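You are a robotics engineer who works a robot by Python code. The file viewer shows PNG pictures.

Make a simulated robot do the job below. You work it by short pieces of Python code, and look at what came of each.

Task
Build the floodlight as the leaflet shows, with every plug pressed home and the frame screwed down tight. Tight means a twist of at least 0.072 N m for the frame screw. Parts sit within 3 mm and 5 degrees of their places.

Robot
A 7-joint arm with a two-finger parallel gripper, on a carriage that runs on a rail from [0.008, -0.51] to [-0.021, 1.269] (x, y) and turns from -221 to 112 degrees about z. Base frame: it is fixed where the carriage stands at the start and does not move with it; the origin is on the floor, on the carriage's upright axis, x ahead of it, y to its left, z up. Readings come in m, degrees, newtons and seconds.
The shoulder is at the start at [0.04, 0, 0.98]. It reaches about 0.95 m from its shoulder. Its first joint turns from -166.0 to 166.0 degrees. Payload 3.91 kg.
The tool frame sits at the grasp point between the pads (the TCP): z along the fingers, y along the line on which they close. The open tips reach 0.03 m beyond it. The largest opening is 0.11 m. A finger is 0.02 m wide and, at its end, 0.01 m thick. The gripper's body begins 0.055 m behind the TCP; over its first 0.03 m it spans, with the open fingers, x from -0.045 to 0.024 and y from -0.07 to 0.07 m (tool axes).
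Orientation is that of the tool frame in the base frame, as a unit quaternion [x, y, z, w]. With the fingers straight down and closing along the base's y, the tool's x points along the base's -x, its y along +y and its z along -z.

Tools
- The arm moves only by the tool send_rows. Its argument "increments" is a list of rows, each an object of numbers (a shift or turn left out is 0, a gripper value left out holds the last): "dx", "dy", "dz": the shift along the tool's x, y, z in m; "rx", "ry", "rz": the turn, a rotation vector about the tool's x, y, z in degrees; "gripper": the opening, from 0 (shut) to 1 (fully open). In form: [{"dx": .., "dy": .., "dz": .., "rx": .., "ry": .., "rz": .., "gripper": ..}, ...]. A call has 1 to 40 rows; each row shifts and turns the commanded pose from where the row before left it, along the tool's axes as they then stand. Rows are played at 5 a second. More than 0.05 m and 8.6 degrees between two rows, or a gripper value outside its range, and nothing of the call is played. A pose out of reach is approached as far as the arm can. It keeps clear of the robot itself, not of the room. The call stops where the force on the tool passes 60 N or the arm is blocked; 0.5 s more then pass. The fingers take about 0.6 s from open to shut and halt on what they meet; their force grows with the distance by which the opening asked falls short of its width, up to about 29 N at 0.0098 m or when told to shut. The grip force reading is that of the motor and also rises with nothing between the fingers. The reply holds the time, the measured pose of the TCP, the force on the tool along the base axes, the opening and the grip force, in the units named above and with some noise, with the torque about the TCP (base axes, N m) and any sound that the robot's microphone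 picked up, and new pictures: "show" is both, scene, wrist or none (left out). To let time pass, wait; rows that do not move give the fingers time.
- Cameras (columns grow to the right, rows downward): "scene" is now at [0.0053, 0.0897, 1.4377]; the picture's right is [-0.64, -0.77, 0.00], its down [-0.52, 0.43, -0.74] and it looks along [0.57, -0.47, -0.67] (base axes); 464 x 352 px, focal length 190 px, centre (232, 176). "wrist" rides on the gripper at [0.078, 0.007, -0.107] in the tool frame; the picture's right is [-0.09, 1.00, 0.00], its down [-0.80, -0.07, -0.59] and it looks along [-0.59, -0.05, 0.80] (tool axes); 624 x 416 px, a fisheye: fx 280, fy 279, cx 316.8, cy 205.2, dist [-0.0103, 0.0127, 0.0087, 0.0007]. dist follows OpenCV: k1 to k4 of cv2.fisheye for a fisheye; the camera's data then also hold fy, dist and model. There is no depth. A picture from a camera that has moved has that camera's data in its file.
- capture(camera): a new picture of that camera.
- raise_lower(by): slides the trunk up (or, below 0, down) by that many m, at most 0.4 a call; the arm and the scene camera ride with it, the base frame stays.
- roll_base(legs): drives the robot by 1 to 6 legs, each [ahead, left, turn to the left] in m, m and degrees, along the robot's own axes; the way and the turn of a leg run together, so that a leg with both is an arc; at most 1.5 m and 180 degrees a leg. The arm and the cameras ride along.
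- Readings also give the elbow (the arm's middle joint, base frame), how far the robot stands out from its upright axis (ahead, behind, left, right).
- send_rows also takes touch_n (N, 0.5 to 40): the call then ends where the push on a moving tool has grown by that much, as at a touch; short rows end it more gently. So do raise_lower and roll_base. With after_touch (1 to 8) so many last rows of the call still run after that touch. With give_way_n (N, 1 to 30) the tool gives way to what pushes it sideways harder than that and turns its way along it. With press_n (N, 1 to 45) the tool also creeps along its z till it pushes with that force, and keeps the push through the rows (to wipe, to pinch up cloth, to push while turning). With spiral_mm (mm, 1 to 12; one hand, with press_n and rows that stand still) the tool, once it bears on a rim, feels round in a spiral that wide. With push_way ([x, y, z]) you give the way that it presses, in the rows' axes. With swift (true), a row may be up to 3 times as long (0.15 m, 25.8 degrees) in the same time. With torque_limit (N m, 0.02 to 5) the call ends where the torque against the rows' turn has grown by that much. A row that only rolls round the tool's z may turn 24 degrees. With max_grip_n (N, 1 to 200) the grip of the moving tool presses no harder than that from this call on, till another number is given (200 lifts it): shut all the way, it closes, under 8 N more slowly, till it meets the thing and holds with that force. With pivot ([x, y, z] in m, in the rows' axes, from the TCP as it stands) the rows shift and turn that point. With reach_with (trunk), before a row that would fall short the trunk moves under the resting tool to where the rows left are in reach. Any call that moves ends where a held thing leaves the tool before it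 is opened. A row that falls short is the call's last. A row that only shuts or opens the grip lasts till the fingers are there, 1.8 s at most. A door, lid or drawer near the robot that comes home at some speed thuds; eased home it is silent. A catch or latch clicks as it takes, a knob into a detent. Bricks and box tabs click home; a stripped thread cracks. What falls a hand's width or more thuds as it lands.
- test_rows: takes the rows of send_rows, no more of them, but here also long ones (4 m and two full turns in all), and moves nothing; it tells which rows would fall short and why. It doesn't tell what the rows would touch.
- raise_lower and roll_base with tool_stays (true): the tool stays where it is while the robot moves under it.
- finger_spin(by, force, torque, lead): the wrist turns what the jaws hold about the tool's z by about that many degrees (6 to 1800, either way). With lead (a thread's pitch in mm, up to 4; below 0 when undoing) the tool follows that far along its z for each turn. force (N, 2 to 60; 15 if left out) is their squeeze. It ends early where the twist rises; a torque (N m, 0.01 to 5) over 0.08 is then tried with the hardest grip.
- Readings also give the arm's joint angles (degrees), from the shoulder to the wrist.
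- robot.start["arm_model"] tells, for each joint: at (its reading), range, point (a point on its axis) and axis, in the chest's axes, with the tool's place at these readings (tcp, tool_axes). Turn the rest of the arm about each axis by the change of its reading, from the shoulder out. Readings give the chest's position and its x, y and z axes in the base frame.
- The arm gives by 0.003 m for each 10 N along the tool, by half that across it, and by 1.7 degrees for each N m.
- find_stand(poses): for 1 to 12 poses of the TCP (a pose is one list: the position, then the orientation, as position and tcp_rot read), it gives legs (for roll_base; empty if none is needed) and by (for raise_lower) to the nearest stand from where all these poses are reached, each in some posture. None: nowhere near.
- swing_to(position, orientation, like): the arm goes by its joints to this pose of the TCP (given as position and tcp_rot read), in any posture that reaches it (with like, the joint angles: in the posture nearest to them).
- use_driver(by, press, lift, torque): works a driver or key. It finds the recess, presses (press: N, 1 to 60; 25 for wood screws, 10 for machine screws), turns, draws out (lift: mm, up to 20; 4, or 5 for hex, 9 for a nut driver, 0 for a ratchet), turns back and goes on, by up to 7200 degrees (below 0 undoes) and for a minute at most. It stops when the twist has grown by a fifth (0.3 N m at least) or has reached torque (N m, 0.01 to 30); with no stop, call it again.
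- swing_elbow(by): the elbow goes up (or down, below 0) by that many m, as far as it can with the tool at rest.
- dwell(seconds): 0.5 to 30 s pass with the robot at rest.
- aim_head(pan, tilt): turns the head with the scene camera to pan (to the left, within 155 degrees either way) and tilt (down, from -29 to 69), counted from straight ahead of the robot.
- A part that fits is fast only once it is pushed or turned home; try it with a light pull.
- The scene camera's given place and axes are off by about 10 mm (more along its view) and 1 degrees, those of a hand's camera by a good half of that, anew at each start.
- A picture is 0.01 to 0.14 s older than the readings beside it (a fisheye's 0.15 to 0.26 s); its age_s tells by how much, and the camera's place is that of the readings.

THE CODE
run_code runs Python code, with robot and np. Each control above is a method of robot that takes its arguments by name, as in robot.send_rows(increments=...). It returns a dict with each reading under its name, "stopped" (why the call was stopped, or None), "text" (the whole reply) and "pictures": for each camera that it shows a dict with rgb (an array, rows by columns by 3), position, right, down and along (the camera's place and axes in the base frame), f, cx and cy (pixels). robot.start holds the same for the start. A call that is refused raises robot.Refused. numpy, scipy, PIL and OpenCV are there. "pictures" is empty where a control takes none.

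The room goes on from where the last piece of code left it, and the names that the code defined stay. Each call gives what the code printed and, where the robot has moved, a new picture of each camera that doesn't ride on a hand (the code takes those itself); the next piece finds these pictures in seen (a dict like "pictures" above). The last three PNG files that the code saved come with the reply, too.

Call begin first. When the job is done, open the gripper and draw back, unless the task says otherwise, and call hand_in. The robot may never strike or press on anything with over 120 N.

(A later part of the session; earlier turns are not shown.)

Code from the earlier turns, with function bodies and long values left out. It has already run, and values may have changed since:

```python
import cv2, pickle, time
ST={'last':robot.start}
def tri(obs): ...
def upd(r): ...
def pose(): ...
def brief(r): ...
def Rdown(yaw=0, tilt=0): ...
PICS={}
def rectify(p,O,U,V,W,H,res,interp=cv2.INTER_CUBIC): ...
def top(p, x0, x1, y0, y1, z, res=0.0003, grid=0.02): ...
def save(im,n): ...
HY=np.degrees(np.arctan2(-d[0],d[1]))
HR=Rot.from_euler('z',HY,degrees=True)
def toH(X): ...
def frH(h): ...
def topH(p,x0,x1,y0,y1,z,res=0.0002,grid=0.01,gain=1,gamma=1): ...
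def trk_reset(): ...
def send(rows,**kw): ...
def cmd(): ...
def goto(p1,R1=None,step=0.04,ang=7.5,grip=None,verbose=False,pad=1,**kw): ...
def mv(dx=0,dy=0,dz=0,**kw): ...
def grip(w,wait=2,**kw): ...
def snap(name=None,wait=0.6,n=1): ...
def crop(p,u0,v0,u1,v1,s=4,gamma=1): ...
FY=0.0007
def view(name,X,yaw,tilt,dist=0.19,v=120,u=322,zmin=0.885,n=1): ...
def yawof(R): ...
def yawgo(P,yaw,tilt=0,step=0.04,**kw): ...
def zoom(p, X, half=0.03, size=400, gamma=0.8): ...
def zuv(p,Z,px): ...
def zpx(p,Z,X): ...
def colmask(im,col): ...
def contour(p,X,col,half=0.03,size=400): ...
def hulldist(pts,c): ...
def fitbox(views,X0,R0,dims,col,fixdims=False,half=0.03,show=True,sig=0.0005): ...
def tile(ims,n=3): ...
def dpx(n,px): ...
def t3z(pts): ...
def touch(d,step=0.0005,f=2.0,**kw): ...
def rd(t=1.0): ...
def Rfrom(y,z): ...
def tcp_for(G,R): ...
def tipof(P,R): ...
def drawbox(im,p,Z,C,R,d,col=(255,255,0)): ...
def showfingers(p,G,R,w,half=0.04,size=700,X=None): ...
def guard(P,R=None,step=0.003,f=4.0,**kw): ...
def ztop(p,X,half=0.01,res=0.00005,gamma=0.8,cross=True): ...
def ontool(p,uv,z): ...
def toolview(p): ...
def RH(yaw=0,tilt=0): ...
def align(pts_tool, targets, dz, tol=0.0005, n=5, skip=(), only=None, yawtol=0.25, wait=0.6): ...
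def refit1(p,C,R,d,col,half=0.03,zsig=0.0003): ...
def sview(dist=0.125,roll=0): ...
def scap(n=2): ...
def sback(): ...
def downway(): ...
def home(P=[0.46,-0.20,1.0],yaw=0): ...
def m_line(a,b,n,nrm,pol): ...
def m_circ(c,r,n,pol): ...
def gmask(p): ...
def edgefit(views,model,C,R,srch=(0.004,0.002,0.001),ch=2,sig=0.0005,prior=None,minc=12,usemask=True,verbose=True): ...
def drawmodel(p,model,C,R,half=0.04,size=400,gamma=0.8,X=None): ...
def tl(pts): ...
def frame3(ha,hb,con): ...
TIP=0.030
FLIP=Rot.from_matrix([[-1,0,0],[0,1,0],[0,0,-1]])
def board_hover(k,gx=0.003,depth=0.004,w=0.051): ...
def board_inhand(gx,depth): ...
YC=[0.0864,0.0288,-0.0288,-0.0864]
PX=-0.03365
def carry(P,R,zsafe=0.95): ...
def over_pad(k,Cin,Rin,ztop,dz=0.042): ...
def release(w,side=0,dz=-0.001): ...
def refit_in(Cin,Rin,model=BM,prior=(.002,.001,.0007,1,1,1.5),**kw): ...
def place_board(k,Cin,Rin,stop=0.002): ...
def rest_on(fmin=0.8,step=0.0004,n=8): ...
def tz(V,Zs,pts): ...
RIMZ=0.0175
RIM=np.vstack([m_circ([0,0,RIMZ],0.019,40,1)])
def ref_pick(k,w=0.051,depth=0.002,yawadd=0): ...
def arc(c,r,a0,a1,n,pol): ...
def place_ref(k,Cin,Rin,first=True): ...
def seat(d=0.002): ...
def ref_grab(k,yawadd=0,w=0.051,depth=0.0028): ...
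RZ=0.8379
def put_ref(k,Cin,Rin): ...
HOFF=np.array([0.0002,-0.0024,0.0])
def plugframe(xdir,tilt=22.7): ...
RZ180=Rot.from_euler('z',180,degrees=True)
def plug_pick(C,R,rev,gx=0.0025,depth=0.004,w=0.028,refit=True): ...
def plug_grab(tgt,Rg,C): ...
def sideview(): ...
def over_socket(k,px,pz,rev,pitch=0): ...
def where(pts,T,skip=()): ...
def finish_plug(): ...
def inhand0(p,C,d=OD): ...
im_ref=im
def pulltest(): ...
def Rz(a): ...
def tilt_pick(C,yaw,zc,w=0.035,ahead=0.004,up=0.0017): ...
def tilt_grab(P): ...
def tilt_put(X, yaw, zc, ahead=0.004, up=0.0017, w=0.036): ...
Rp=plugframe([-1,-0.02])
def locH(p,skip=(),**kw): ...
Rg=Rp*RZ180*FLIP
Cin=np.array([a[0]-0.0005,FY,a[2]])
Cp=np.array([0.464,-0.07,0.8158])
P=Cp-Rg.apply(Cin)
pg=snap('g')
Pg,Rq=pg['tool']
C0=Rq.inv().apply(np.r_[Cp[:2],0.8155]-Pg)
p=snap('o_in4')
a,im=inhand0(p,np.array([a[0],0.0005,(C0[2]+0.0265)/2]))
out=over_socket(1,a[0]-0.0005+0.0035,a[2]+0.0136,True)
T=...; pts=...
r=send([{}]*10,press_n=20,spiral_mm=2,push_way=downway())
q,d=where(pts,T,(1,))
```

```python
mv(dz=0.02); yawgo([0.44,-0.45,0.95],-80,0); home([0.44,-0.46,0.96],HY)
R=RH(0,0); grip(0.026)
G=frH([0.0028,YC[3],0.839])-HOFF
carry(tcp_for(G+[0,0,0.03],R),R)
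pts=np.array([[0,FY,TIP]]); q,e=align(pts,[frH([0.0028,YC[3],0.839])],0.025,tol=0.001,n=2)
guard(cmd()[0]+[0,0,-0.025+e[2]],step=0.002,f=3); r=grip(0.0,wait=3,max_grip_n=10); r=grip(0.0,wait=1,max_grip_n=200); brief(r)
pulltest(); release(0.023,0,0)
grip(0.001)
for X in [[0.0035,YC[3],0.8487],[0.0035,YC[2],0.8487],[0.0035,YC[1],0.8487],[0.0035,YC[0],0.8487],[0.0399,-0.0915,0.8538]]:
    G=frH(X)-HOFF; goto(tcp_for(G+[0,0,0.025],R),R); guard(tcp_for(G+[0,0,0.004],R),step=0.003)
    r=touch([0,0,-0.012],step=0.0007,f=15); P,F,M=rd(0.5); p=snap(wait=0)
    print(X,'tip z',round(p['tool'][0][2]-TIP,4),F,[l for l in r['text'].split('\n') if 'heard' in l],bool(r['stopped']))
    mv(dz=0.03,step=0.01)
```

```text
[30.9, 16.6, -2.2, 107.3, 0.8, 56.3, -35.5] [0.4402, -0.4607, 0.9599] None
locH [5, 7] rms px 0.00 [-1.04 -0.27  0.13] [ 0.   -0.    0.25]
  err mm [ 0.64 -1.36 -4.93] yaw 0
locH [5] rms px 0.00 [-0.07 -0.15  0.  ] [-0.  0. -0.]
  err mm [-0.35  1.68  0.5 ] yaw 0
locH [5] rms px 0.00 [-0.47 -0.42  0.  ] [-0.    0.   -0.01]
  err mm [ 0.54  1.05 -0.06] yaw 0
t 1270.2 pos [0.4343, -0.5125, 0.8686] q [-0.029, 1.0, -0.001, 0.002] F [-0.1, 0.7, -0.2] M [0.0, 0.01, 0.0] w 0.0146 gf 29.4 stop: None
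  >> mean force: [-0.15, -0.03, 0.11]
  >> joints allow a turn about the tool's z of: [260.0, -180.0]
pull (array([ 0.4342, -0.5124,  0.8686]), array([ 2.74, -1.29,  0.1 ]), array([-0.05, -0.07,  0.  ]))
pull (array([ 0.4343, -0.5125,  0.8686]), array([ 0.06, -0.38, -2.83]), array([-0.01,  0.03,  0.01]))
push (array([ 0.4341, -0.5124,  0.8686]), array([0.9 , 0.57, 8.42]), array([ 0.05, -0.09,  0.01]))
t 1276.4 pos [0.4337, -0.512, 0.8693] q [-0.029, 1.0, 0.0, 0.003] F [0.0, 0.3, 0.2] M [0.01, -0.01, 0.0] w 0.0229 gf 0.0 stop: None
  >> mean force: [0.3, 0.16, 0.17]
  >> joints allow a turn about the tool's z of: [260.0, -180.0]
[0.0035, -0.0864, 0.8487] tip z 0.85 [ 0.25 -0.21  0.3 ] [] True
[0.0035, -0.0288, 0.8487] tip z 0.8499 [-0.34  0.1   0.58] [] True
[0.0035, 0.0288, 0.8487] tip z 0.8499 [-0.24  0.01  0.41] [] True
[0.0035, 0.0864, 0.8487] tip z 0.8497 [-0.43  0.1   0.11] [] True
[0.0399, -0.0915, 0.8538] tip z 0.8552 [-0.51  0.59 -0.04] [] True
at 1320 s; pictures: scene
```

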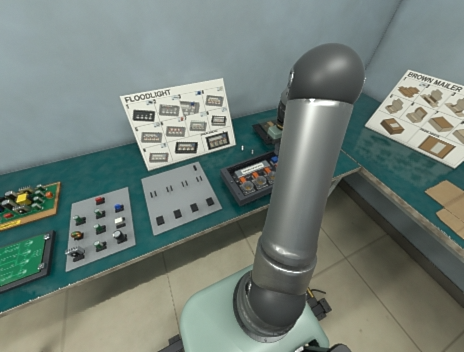

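```python
mv(dz=0.04); grip(0.11,wait=0)
V=[]
for yaw,tilt,oy in [(0,-12,0),(80,5,-0.02),(-90,5,0.02),(-172,0,0)]:
    p=view('k',frH([0.0,oy,0.84]),HY+yaw,tilt,0.25,zmin=0.93); V.append(locH(p))
for k in range(4):
    C,R,off=edgefit(V,RIM,frH([PX,YC[k],RZ]),HR,srch=(0.002,0.001),sig=0.0001,ch=None,minc=5,prior=[.01,.01,.01,5,5,.01],verbose=False); print('reflector',toH(C+R.apply([0,0,RIMZ]))*1000,R.as_euler('ZYX',degrees=True).round(1))
def rect(a,b,pol,n=8): return np.vstack([m_line([-a,-b,0],[a,-b,0],n,[0,-1,0],pol),m_line([-a,b,0],[a,b,0],n,[0,1,0],pol),m_line([-a,-b,0],[-a,b,0],n,[-1,0,0],pol),m_line([a,-b,0],[a,b,0],n,[1,0,0],pol)])
C,R,off=edgefit(V,rect(0.011,0.05,-1,12),frH([0.035,0.024,0.852]),HR,srch=(0.003,0.001),sig=0.0001,ch=0,minc=5,verbose=False); print('label',toH(C)*1000,R.as_euler('ZYX',degrees=True).round(1))
save(topH(V[0],-0.09,0.09,-0.155,0.155,0.8487,0.0002,gamma=0.8),'r0')
save(topH(V[3],-0.09,0.09,-0.155,0.155,0.8487,0.0002,gamma=0.8),'r1')
VIN=V
```

```text
locH [5, 6, 7] rms px 0.05 [ 0.19 -0.37 -0.29] [0.06 0.01 0.19]
locH [8] rms px 0.00 [-0.76  0.82 -0.01] [0.   0.   0.01]
locH: nothing
locH [6, 7] rms px 0.04 [-0.45 -0.22 -1.03] [-0.05 -0.06 -0.02]
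reflector [-32.7652  86.9711 855.6548] [ 3.3 -0.7 -1.7]
reflector [-32.8815  29.4323 855.6416] [ 3.3 -1.3 -1.3]
reflector [-33.4347 -28.1897 855.5382] [ 3.2 -1.6  0.9]
reflector [-33.727  -86.2404 855.4068] [ 3.2 -0.6  1.7]
label [ 35.5833  23.9697 852.5194] [ 2.9 -0.2 -0.3]
at 1336 s; pictures: scene, r0.png, r1.png
```

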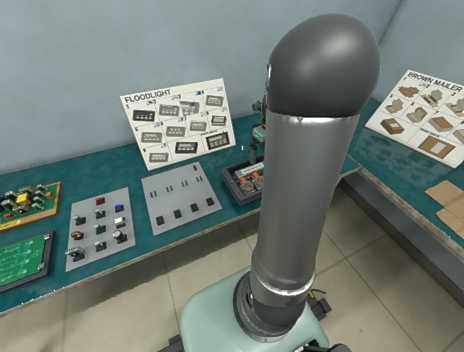

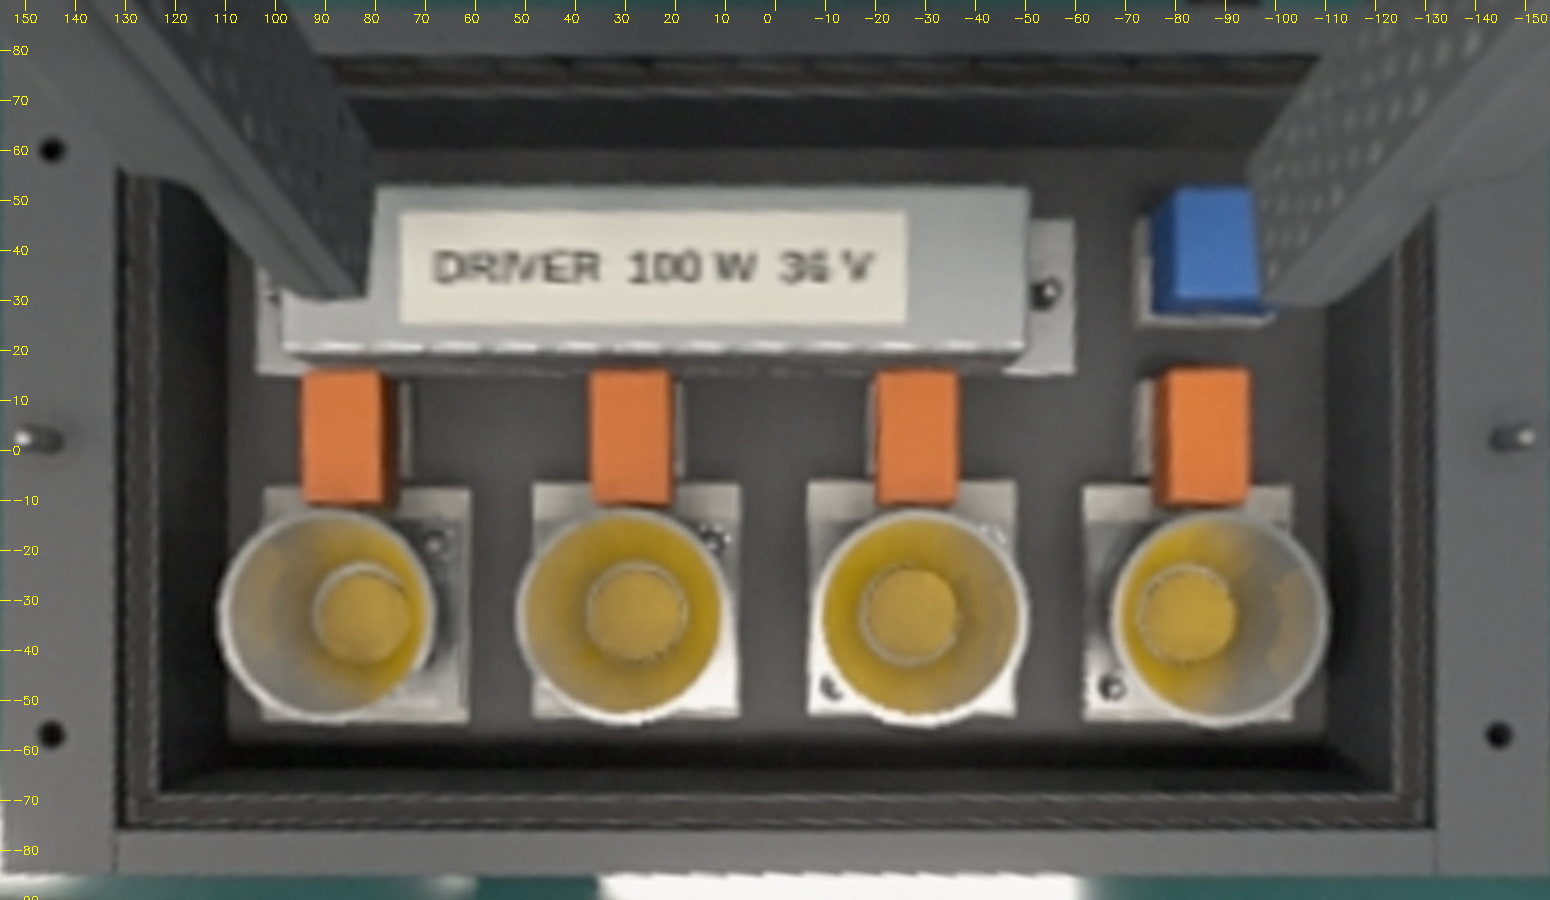

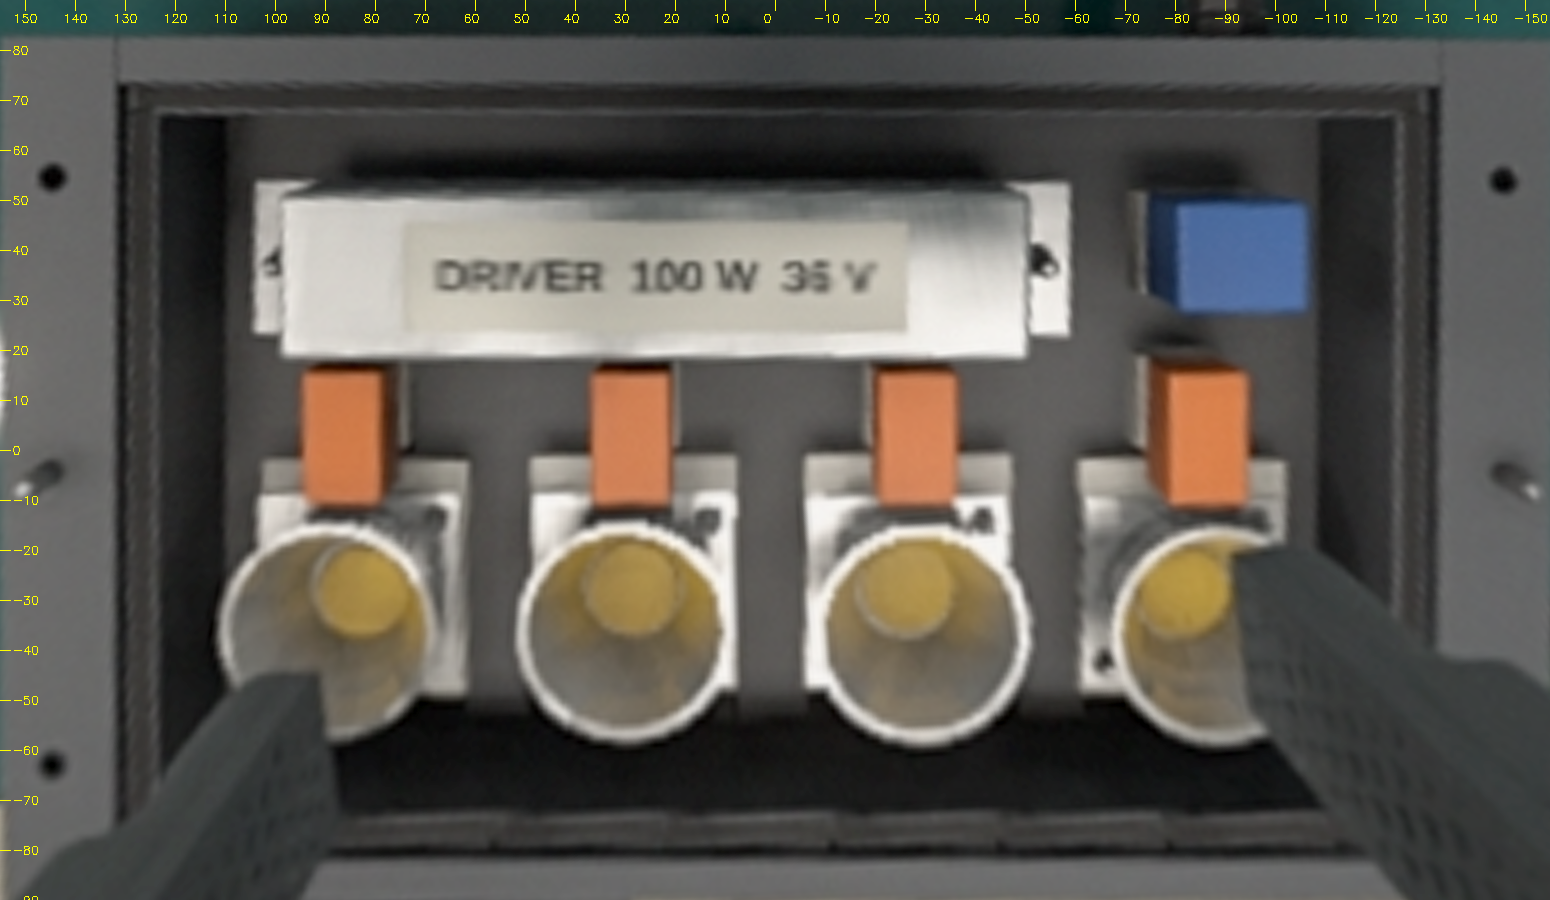

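```python
mv(dz=0.04); yawgo([0.44,-0.38,1.0],-60,0); home([0.44,-0.22,1.03],0)
r=upd(robot.roll_base(legs=[[0,-0.27,0]])); trk_reset(); print(r['robot x, y, heading'],r['stopped'],r['position'])
home([0.48,-0.60,1.03],0)
upd(robot.aim_head(pan=-30,tilt=45))
GC=np.array([0.68,-0.70,0.84])
for i,(X,yaw,tilt,d) in enumerate([(GC,0,10,0.30),(GC+[-0.03,0.08,0],0,30,0.25),(GC+[-0.03,-0.08,0],0,30,0.25),(GC+[0,-0.06,0],45,10,0.28),(GC+[0,0.06,0],-45,10,0.28)]):
    view('G%d'%i,X,yaw,tilt,d,zmin=0.95); print(ST['last']['position'],ST['last']['joint angles'])
save(np.vstack([crop(PICS['G%d'%i],60,0,570,250,3,0.6) for i in (0,1)]),'r0')
save(np.vstack([crop(PICS['G%d'%i],60,0,570,250,3,0.6) for i in (2,3)]),'r1')
save(crop(PICS['G4'],60,0,570,250,3,0.6),'r2')
```

```text
[6.4, 2.6, 4.9, 113.3, -0.2, 64.0, -0.2] [0.4398, -0.2196, 1.0311] None
[0.0085, -0.4916, 0.7] None [0.4442, -0.497, 1.0301]
[13.9, 9.7, -1.1, 104.6, 0.3, 65.6, -14.2] [0.4799, -0.5995, 1.0303] None
[0.627, -0.703, 1.0085] [20.8, 30.9, -2.0, 77.3, 5.3, 62.5, -23.5]
[0.581, -0.6241, 0.951] [22.9, 17.7, 5.9, 112.3, 17.2, 22.2, -31.0]
[0.5826, -0.7829, 0.9505] [42.1, 26.8, 9.4, 98.3, 23.1, 31.6, -50.9]
[0.6541, -0.7925, 0.9945] [34.8, 47.7, 10.5, 50.8, 2.2, 79.0, -72.1]
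[0.6504, -0.6136, 0.994] [2.0, 32.3, -12.9, 78.3, 1.4, 61.3, 33.0]
at 1359 s; pictures: scene, r0.png, r1.png, r2.png
```

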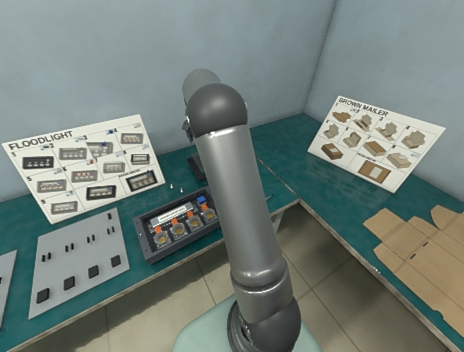

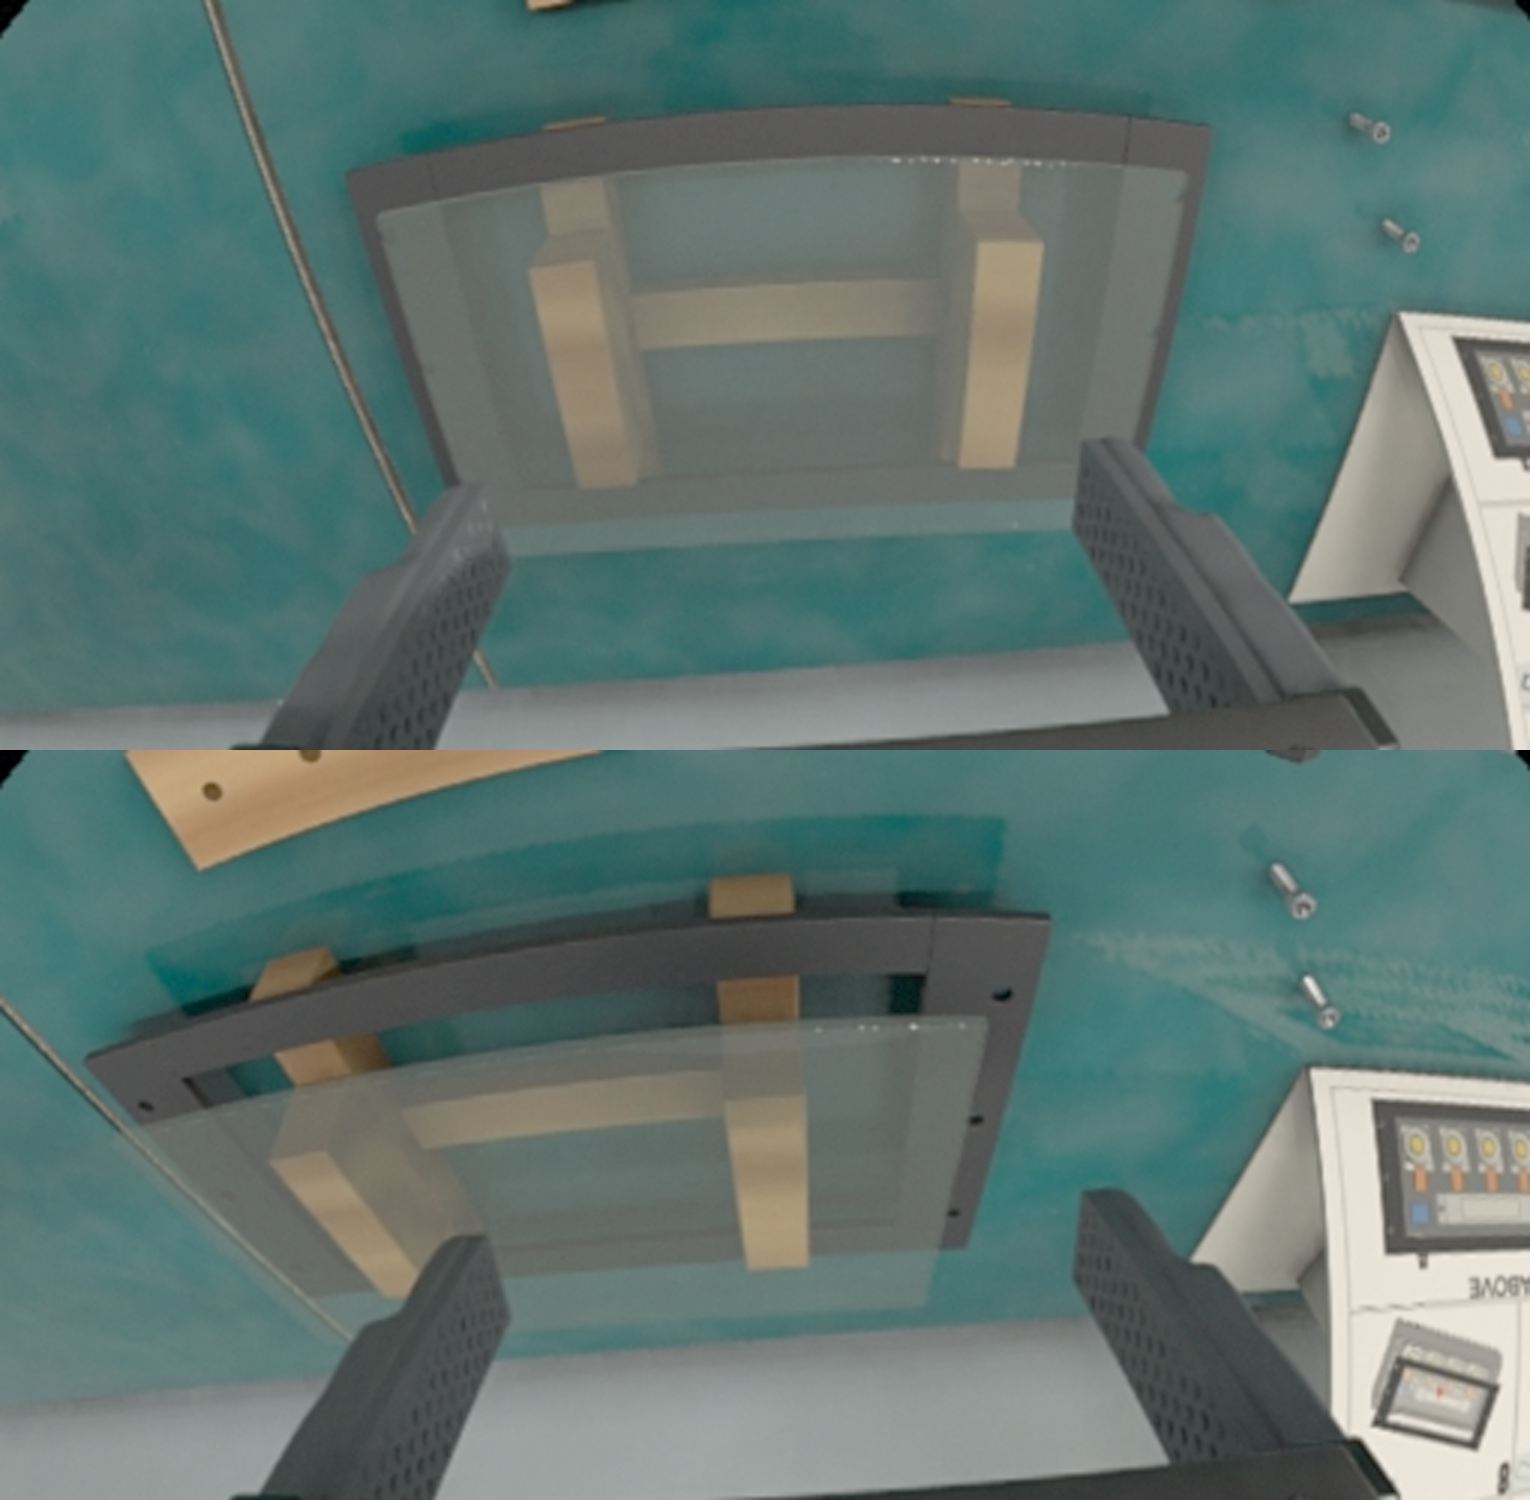

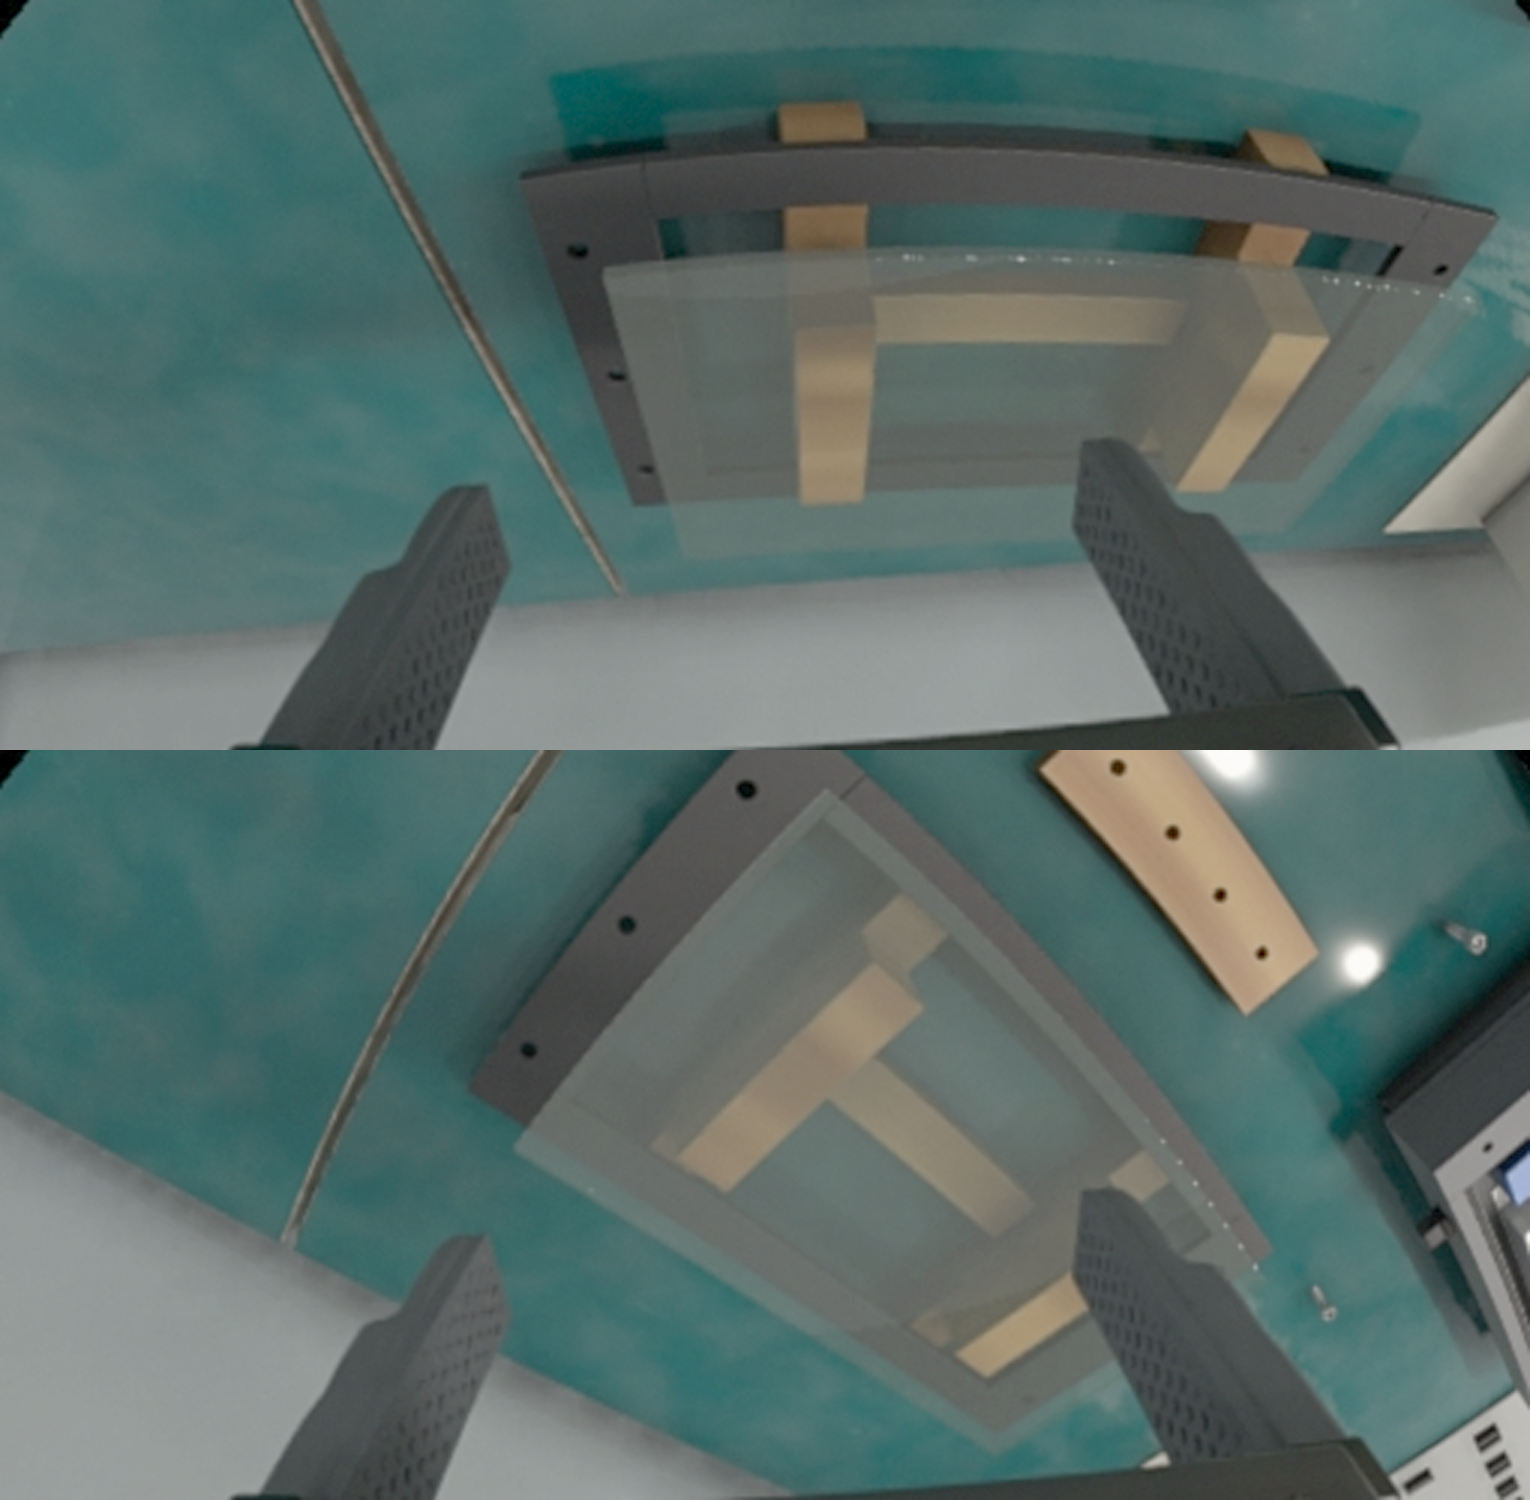

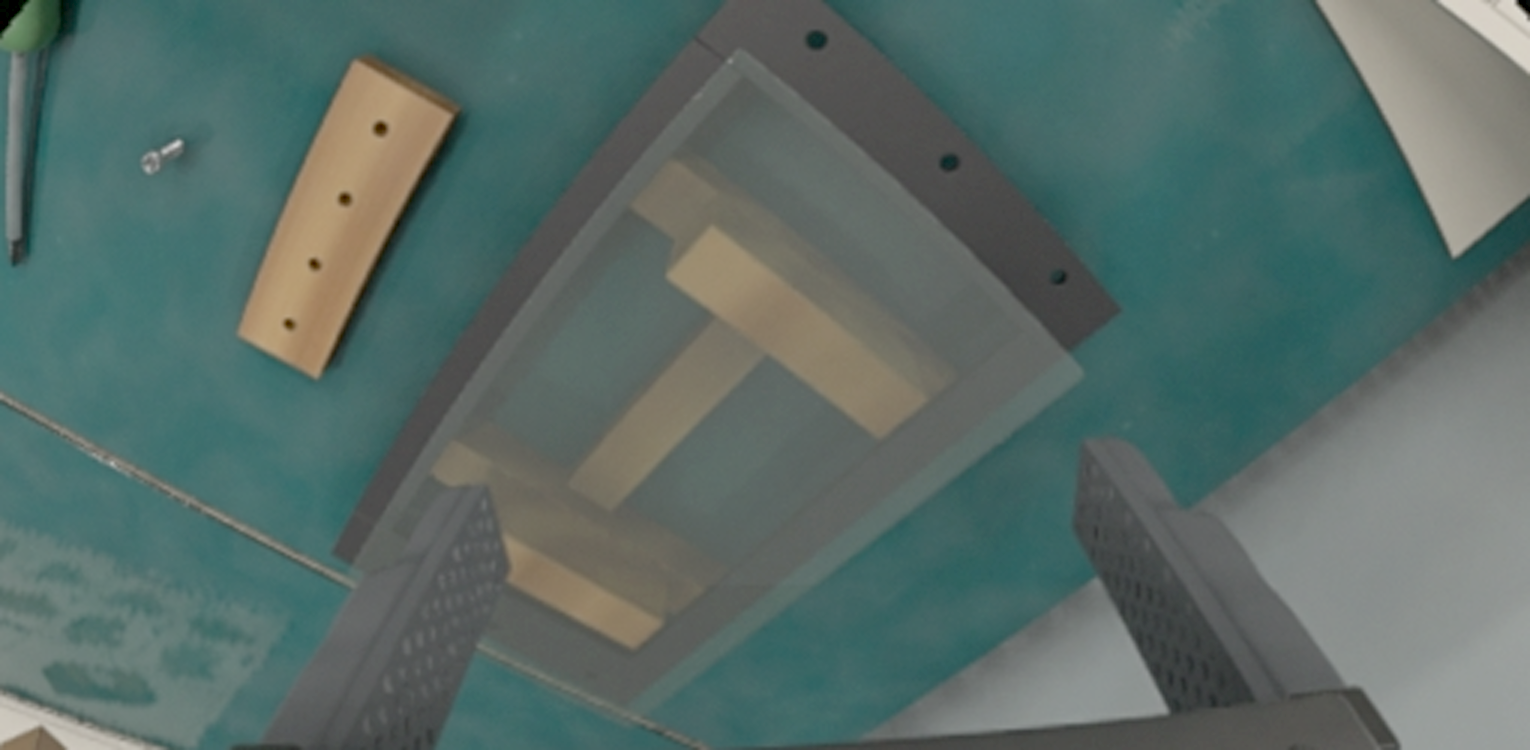

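```python
Gv=[PICS['G%d'%i] for i in range(5)]
def tg(n,pts):
    X,e=tri([(Gv[i],np.array(px)/3+[60,0]) for i,px in pts]); print(n,X,np.round(e,1).tolist()); return X
gfl=tg('glass fl',[(0,(1188,171)),(1,(986,1018-750)),(4,(739,52))])
gfr=tg('glass fr',[(0,(376,212)),(2,(604,268)),(3,(828,789-750))])
gbl=tg('glass bl',[(1,(926,1305-750)),(4,(1084,373)),(2,(1282,527))])
gbr=tg('glass br',[(2,(683,555)),(3,(514,1147-750)),(4,(633,712))])
tg('post l fl',[(0,(1042,242)),(1,(806,1097-750)),(4,(715,226))]); tg('post l br',[(0,(961,467)),(1,(747,1269-750)),(4,(880,439))])
tg('post r fr',[(0,(530,267)),(2,(796,330)),(3,(876,962-750))])
ffl=tg('frame fl',[(0,(1211,127)),(1,(1050,917-750)),(2,(1496,215))]); ffr=tg('frame fr',[(0,(347,173)),(2,(522,177)),(1,(87,1059-750))])
fh=[tg('hole lf',[(1,(1002,993-750)),(4,(816,40)),(2,(1440,269))]),tg('hole lm',[(1,(975,1120-750)),(4,(949,162))]),tg('hole lb',[(1,(953,1213-750)),(4,(1058,276))]),
tg('hole rf',[(2,(577,250)),(3,(746,789-750)),(1,(146,1106-750))]),tg('hole rm',[(2,(616,375)),(3,(626,925-750))]),tg('hole rb',[(2,(645,470)),(3,(528,1050-750))])]
tg('window fl',[(1,(926,974-750)),(2,(1404,246))]); tg('window fr',[(1,(180,1077-750)),(2,(655,219))])
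tg('beam foot',[(1,(710,879-750)),(2,(1249,130))])
tg('block',[(3,(1117,767-750)),(4,(289,324))]); tg('block',[(3,(1261,953-750)),(4,(380,128))])
print(np.linalg.norm(gfl-gfr),np.linalg.norm(gbl-gbr),np.linalg.norm(gfl-gbl),np.linalg.norm(gfr-gbr))
```

```text
glass fl [ 0.6051 -0.5728  0.8568] [[0.1, -0.7], [-0.9, 0.6], [0.7, -0.4]]
glass fr [ 0.5962 -0.8217  0.8575] [[0.8, -0.5], [-0.7, 0.9], [-0.1, -0.3]]
glass bl [ 0.7507 -0.5775  0.8569] [[-0.9, -0.9], [0.6, 0.5], [0.7, 0.3]]
glass br [ 0.7428 -0.8266  0.8526] [[1.1, -2.5], [0.8, -1.3], [0.6, 3.0]]
post l fl [ 0.6325 -0.6178  0.8538] [[1.1, -0.4], [-1.2, -0.4], [0.6, 0.7]]
post l br [ 0.7198 -0.6421  0.8545] [[0.1, -0.6], [-0.1, 0.1], [0.4, 0.4]]
post r fr [ 0.6256 -0.7783  0.8562] [[-0.1, -0.4], [0.0, 0.2], [-0.3, 0.3]]
frame fl [ 0.5973 -0.5491  0.8256] [[0.6, -0.2], [-0.4, 1.0], [-0.3, -0.8]]
frame fr [ 0.5876 -0.8448  0.8243] [[1.0, -0.4], [-1.0, 0.0], [-0.1, 0.5]]
hole lf [ 0.6219 -0.56    0.8282] [[-0.4, 0.4], [0.4, 0.4], [0.5, -0.7]]
hole lm [ 0.6767 -0.5617  0.8291] [[-0.0, 0.0], [0.0, -0.1]]
hole lb [ 0.7323 -0.5636  0.8287] [[-0.1, 0.0], [0.0, -0.1]]
hole rf [ 0.613  -0.8352  0.8272] [[0.1, -0.7], [-0.1, 0.3], [-0.2, 0.4]]
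hole rm [ 0.669  -0.8372  0.827 ] [[0.0, 0.0], [-0.0, -0.0]]
hole rb [ 0.7244 -0.8393  0.8277] [[0.0, 0.0], [-0.0, -0.0]]
window fl [ 0.6148 -0.5816  0.8277] [[0.0, 0.5], [0.0, -0.5]]
window fr [ 0.6058 -0.8123  0.8274] [[0.1, 0.6], [-0.1, -0.8]]
beam foot [ 0.5957 -0.6374  0.8013] [[0.1, 0.9], [0.0, -0.9]]
block [ 0.5261 -0.7553  0.8106] [[0.6, -0.5], [0.6, 0.2]]
block [ 0.5256 -0.6655  0.8103] [[0.6, -0.4], [0.7, 0.3]]
0.24907062284785322 0.2492423174125838 0.14560857626755022 0.14668797510029907
at 1359 s; pictures: none, as the robot has not moved
```

```python
grip(0.02,wait=0); home([0.44,-0.49,1.10],0)
r=upd(robot.aim_head(pan=0,tilt=10)); sp=r['pictures']['scene']
Rs=Rfrom(sp['along'],-sp['right'])
outs=[]
for roll in (0,-90):
    R=Rs*Rz(roll); P=sp['position']+sp['along']*0.33-sp['right']*0.06+sp['down']*0.05
    goto(P,R); s=scap(); Pm,Rm=pose()
    ax=Rm.apply([1,0,0]) if roll==0 else Rm.apply([0,1,0])
    im=rectify(s,Pm+Rm.apply([0,0,0.05])+ax*0.13,Rm.apply([0,0,-1]),-ax,0.40,0.26,0.0003).copy()
    im=(255*(im/255.)**0.7).astype(np.uint8)
    for z in np.arange(-0.34,0.05,0.02):
        u=int((0.05-z)/0.0003); cv2.line(im,(u,0),(u,15),(255,255,0),1); cv2.putText(im,'%d'%round(z*1000),(u-12,28),0,0.4,(255,255,0),1)
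    for y in np.arange(-0.12,0.13,0.02):
        v=int((0.13-y)/0.0003); cv2.line(im,(0,v),(1400,v),(255,255,0),1) if abs(abs(y)-0.06)<1e-6 or abs(y)<1e-6 else cv2.line(im,(0,v),(15,v),(255,255,0),1); cv2.putText(im,'%d'%round(y*1000),(16,v-2),0,0.4,(255,255,0),1)
    save(im,'r%d'%len(outs)); outs.append(im)
```

```text
[-2.1, -0.7, -2.7, 105.4, 0.0, 74.9, 0.4] [0.4397, -0.4903, 1.1012] None
at 1371 s; pictures: scene, r0.png, r1.png
```

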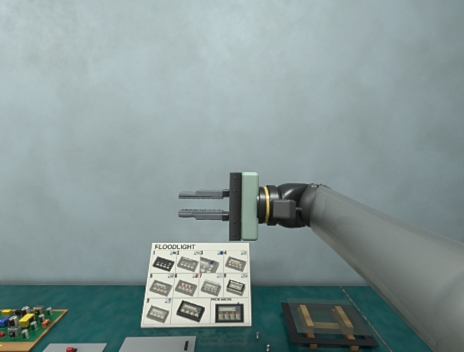

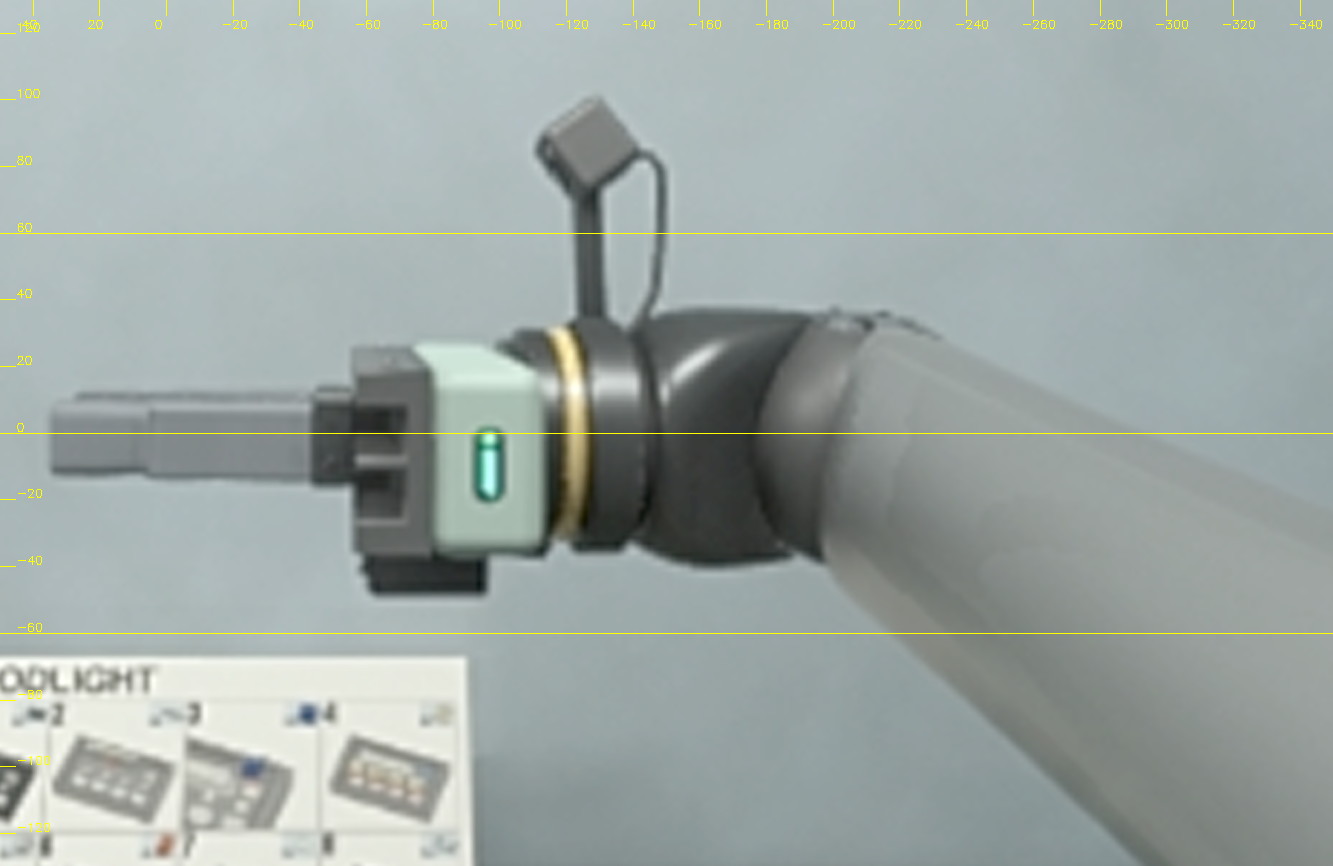

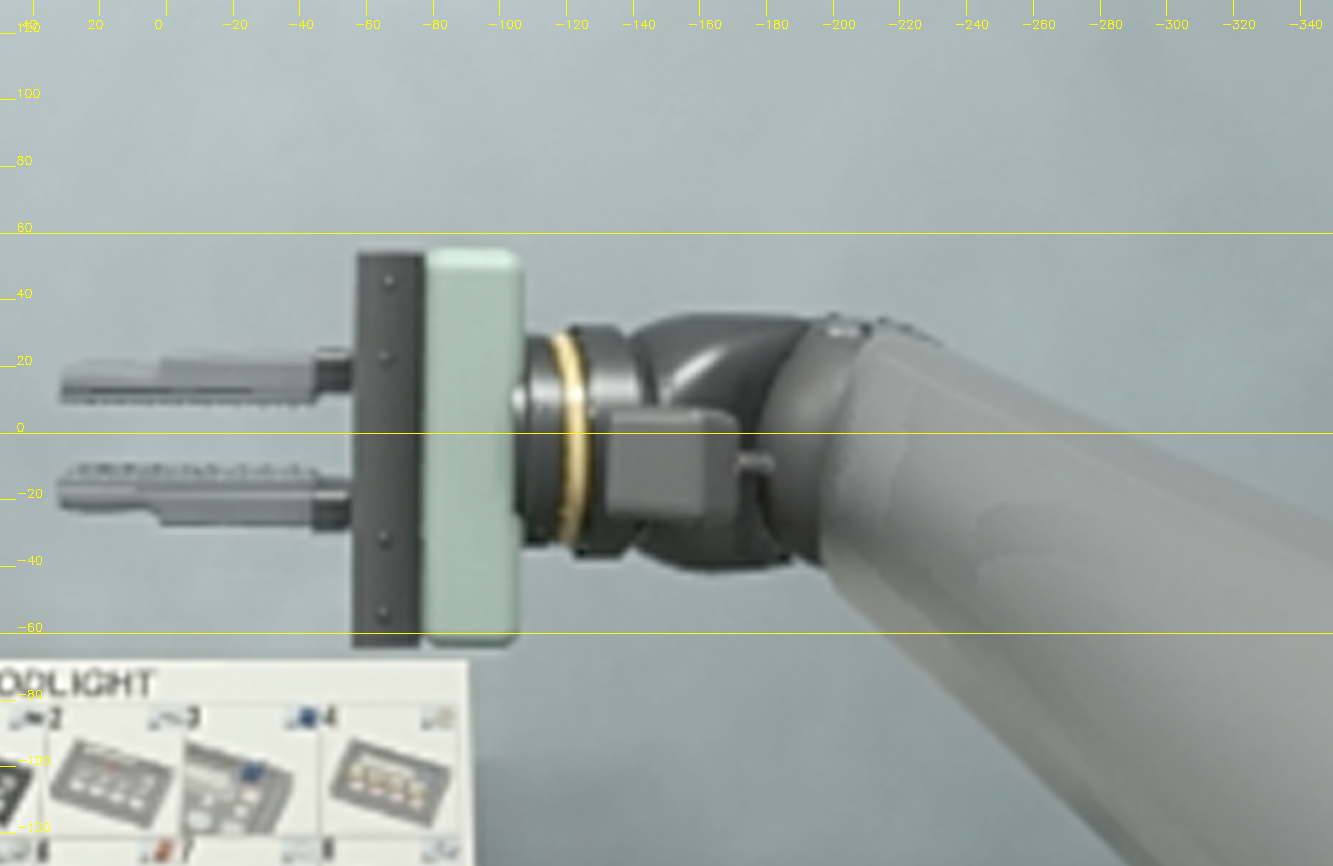

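```python
R=Rs; goto(sp['position']+sp['along']*0.33+[0.03,-0.1,-0.2],R); goto([0.44,-0.49,1.10],Rdown(0,0)); home([0.44,-0.49,1.05],0); upd(robot.aim_head(pan=-30,tilt=45))
for a,b in [(0.072,0.124),(0.0725,0.1245),(0.073,0.125)]:
    GMOD=rect(a,b,-1,20)
    GCc,GR,off=edgefit(Gv,GMOD,[0.6735,-0.6995,0.858],Rz(-2),srch=(0.003,0.0015,0.001),ch=0,minc=3,prior=[.01,.01,.01,.2,.2,2])
FH=np.array([[x,y,0] for y in(0.1375,-0.1375) for x in(-0.0556,0,0.0556)])
FMOD=np.vstack([m_circ(c,0.0028,10,1) for c in FH]+[rect(0.0825,0.1475,0,16)])
FC,FR,off2=edgefit(Gv,FMOD,[0.6729,-0.6995,0.828],Rz(-1.9),srch=(0.002,0.001),ch=0,minc=3,prior=[.01,.01,.01,.2,.2,2])
ims=[]
for i in (0,2):
    im=top(Gv[i],0.58,0.77,-0.86,-0.54,GCc[2],0.00022,0); im=(255*(im/255.)**0.6).astype(np.uint8)
    for X in GCc+off[i]+GR.apply(GMOD[:,:3]): cv2.circle(im,(int((-0.54-X[1])/0.00022),int((0.77-X[0])/0.00022)),1,(255,0,0),-1)
    save(im,'r%d'%(i//2))
def Rpinch(yaw,down): 
    z=Rz(yaw).apply([np.cos(np.radians(down)),0,-np.sin(np.radians(down))]); x=Rz(yaw).apply([0,-1,0]); return Rfrom(np.cross(z,x),z)
poses=[list(P)+list(R.as_quat()) for P,R in [([0.602,-0.697,0.874],Rpinch(-2,8)),([0.555,-0.695,0.88],Rpinch(-2,8)),([0.602,-0.697,0.96],Rpinch(-2,8)),([0.311,-0.4345,0.866],Rpinch(3.25,2.5)),([0.265,-0.437,0.868],Rpinch(3.25,2.5))]]
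print(robot.find_stand(poses=poses)['text'])
```

```text
[9.8, 1.3, 9.5, 111.6, -0.3, 67.3, 0.7] [0.4389, -0.4894, 1.0488] None
edgefit C [ 0.6724 -0.6998  0.86  ] ypr [-2.05 -0.31  0.09] n 295 med px 0.09
edgefit C [ 0.672  -0.6997  0.859 ] ypr [-2.05 -0.32  0.12] n 299 med px 0.07
edgefit C [ 0.6727 -0.6997  0.8582] ypr [-2.06 -0.15  0.1 ] n 300 med px 0.07
edgefit C [ 0.6733 -0.6994  0.8282] ypr [-1.93  0.07  0.16] n 282 med px 0.11
legs: []
by: -0.4
at 1381 s; pictures: scene, r0.png, r1.png
```

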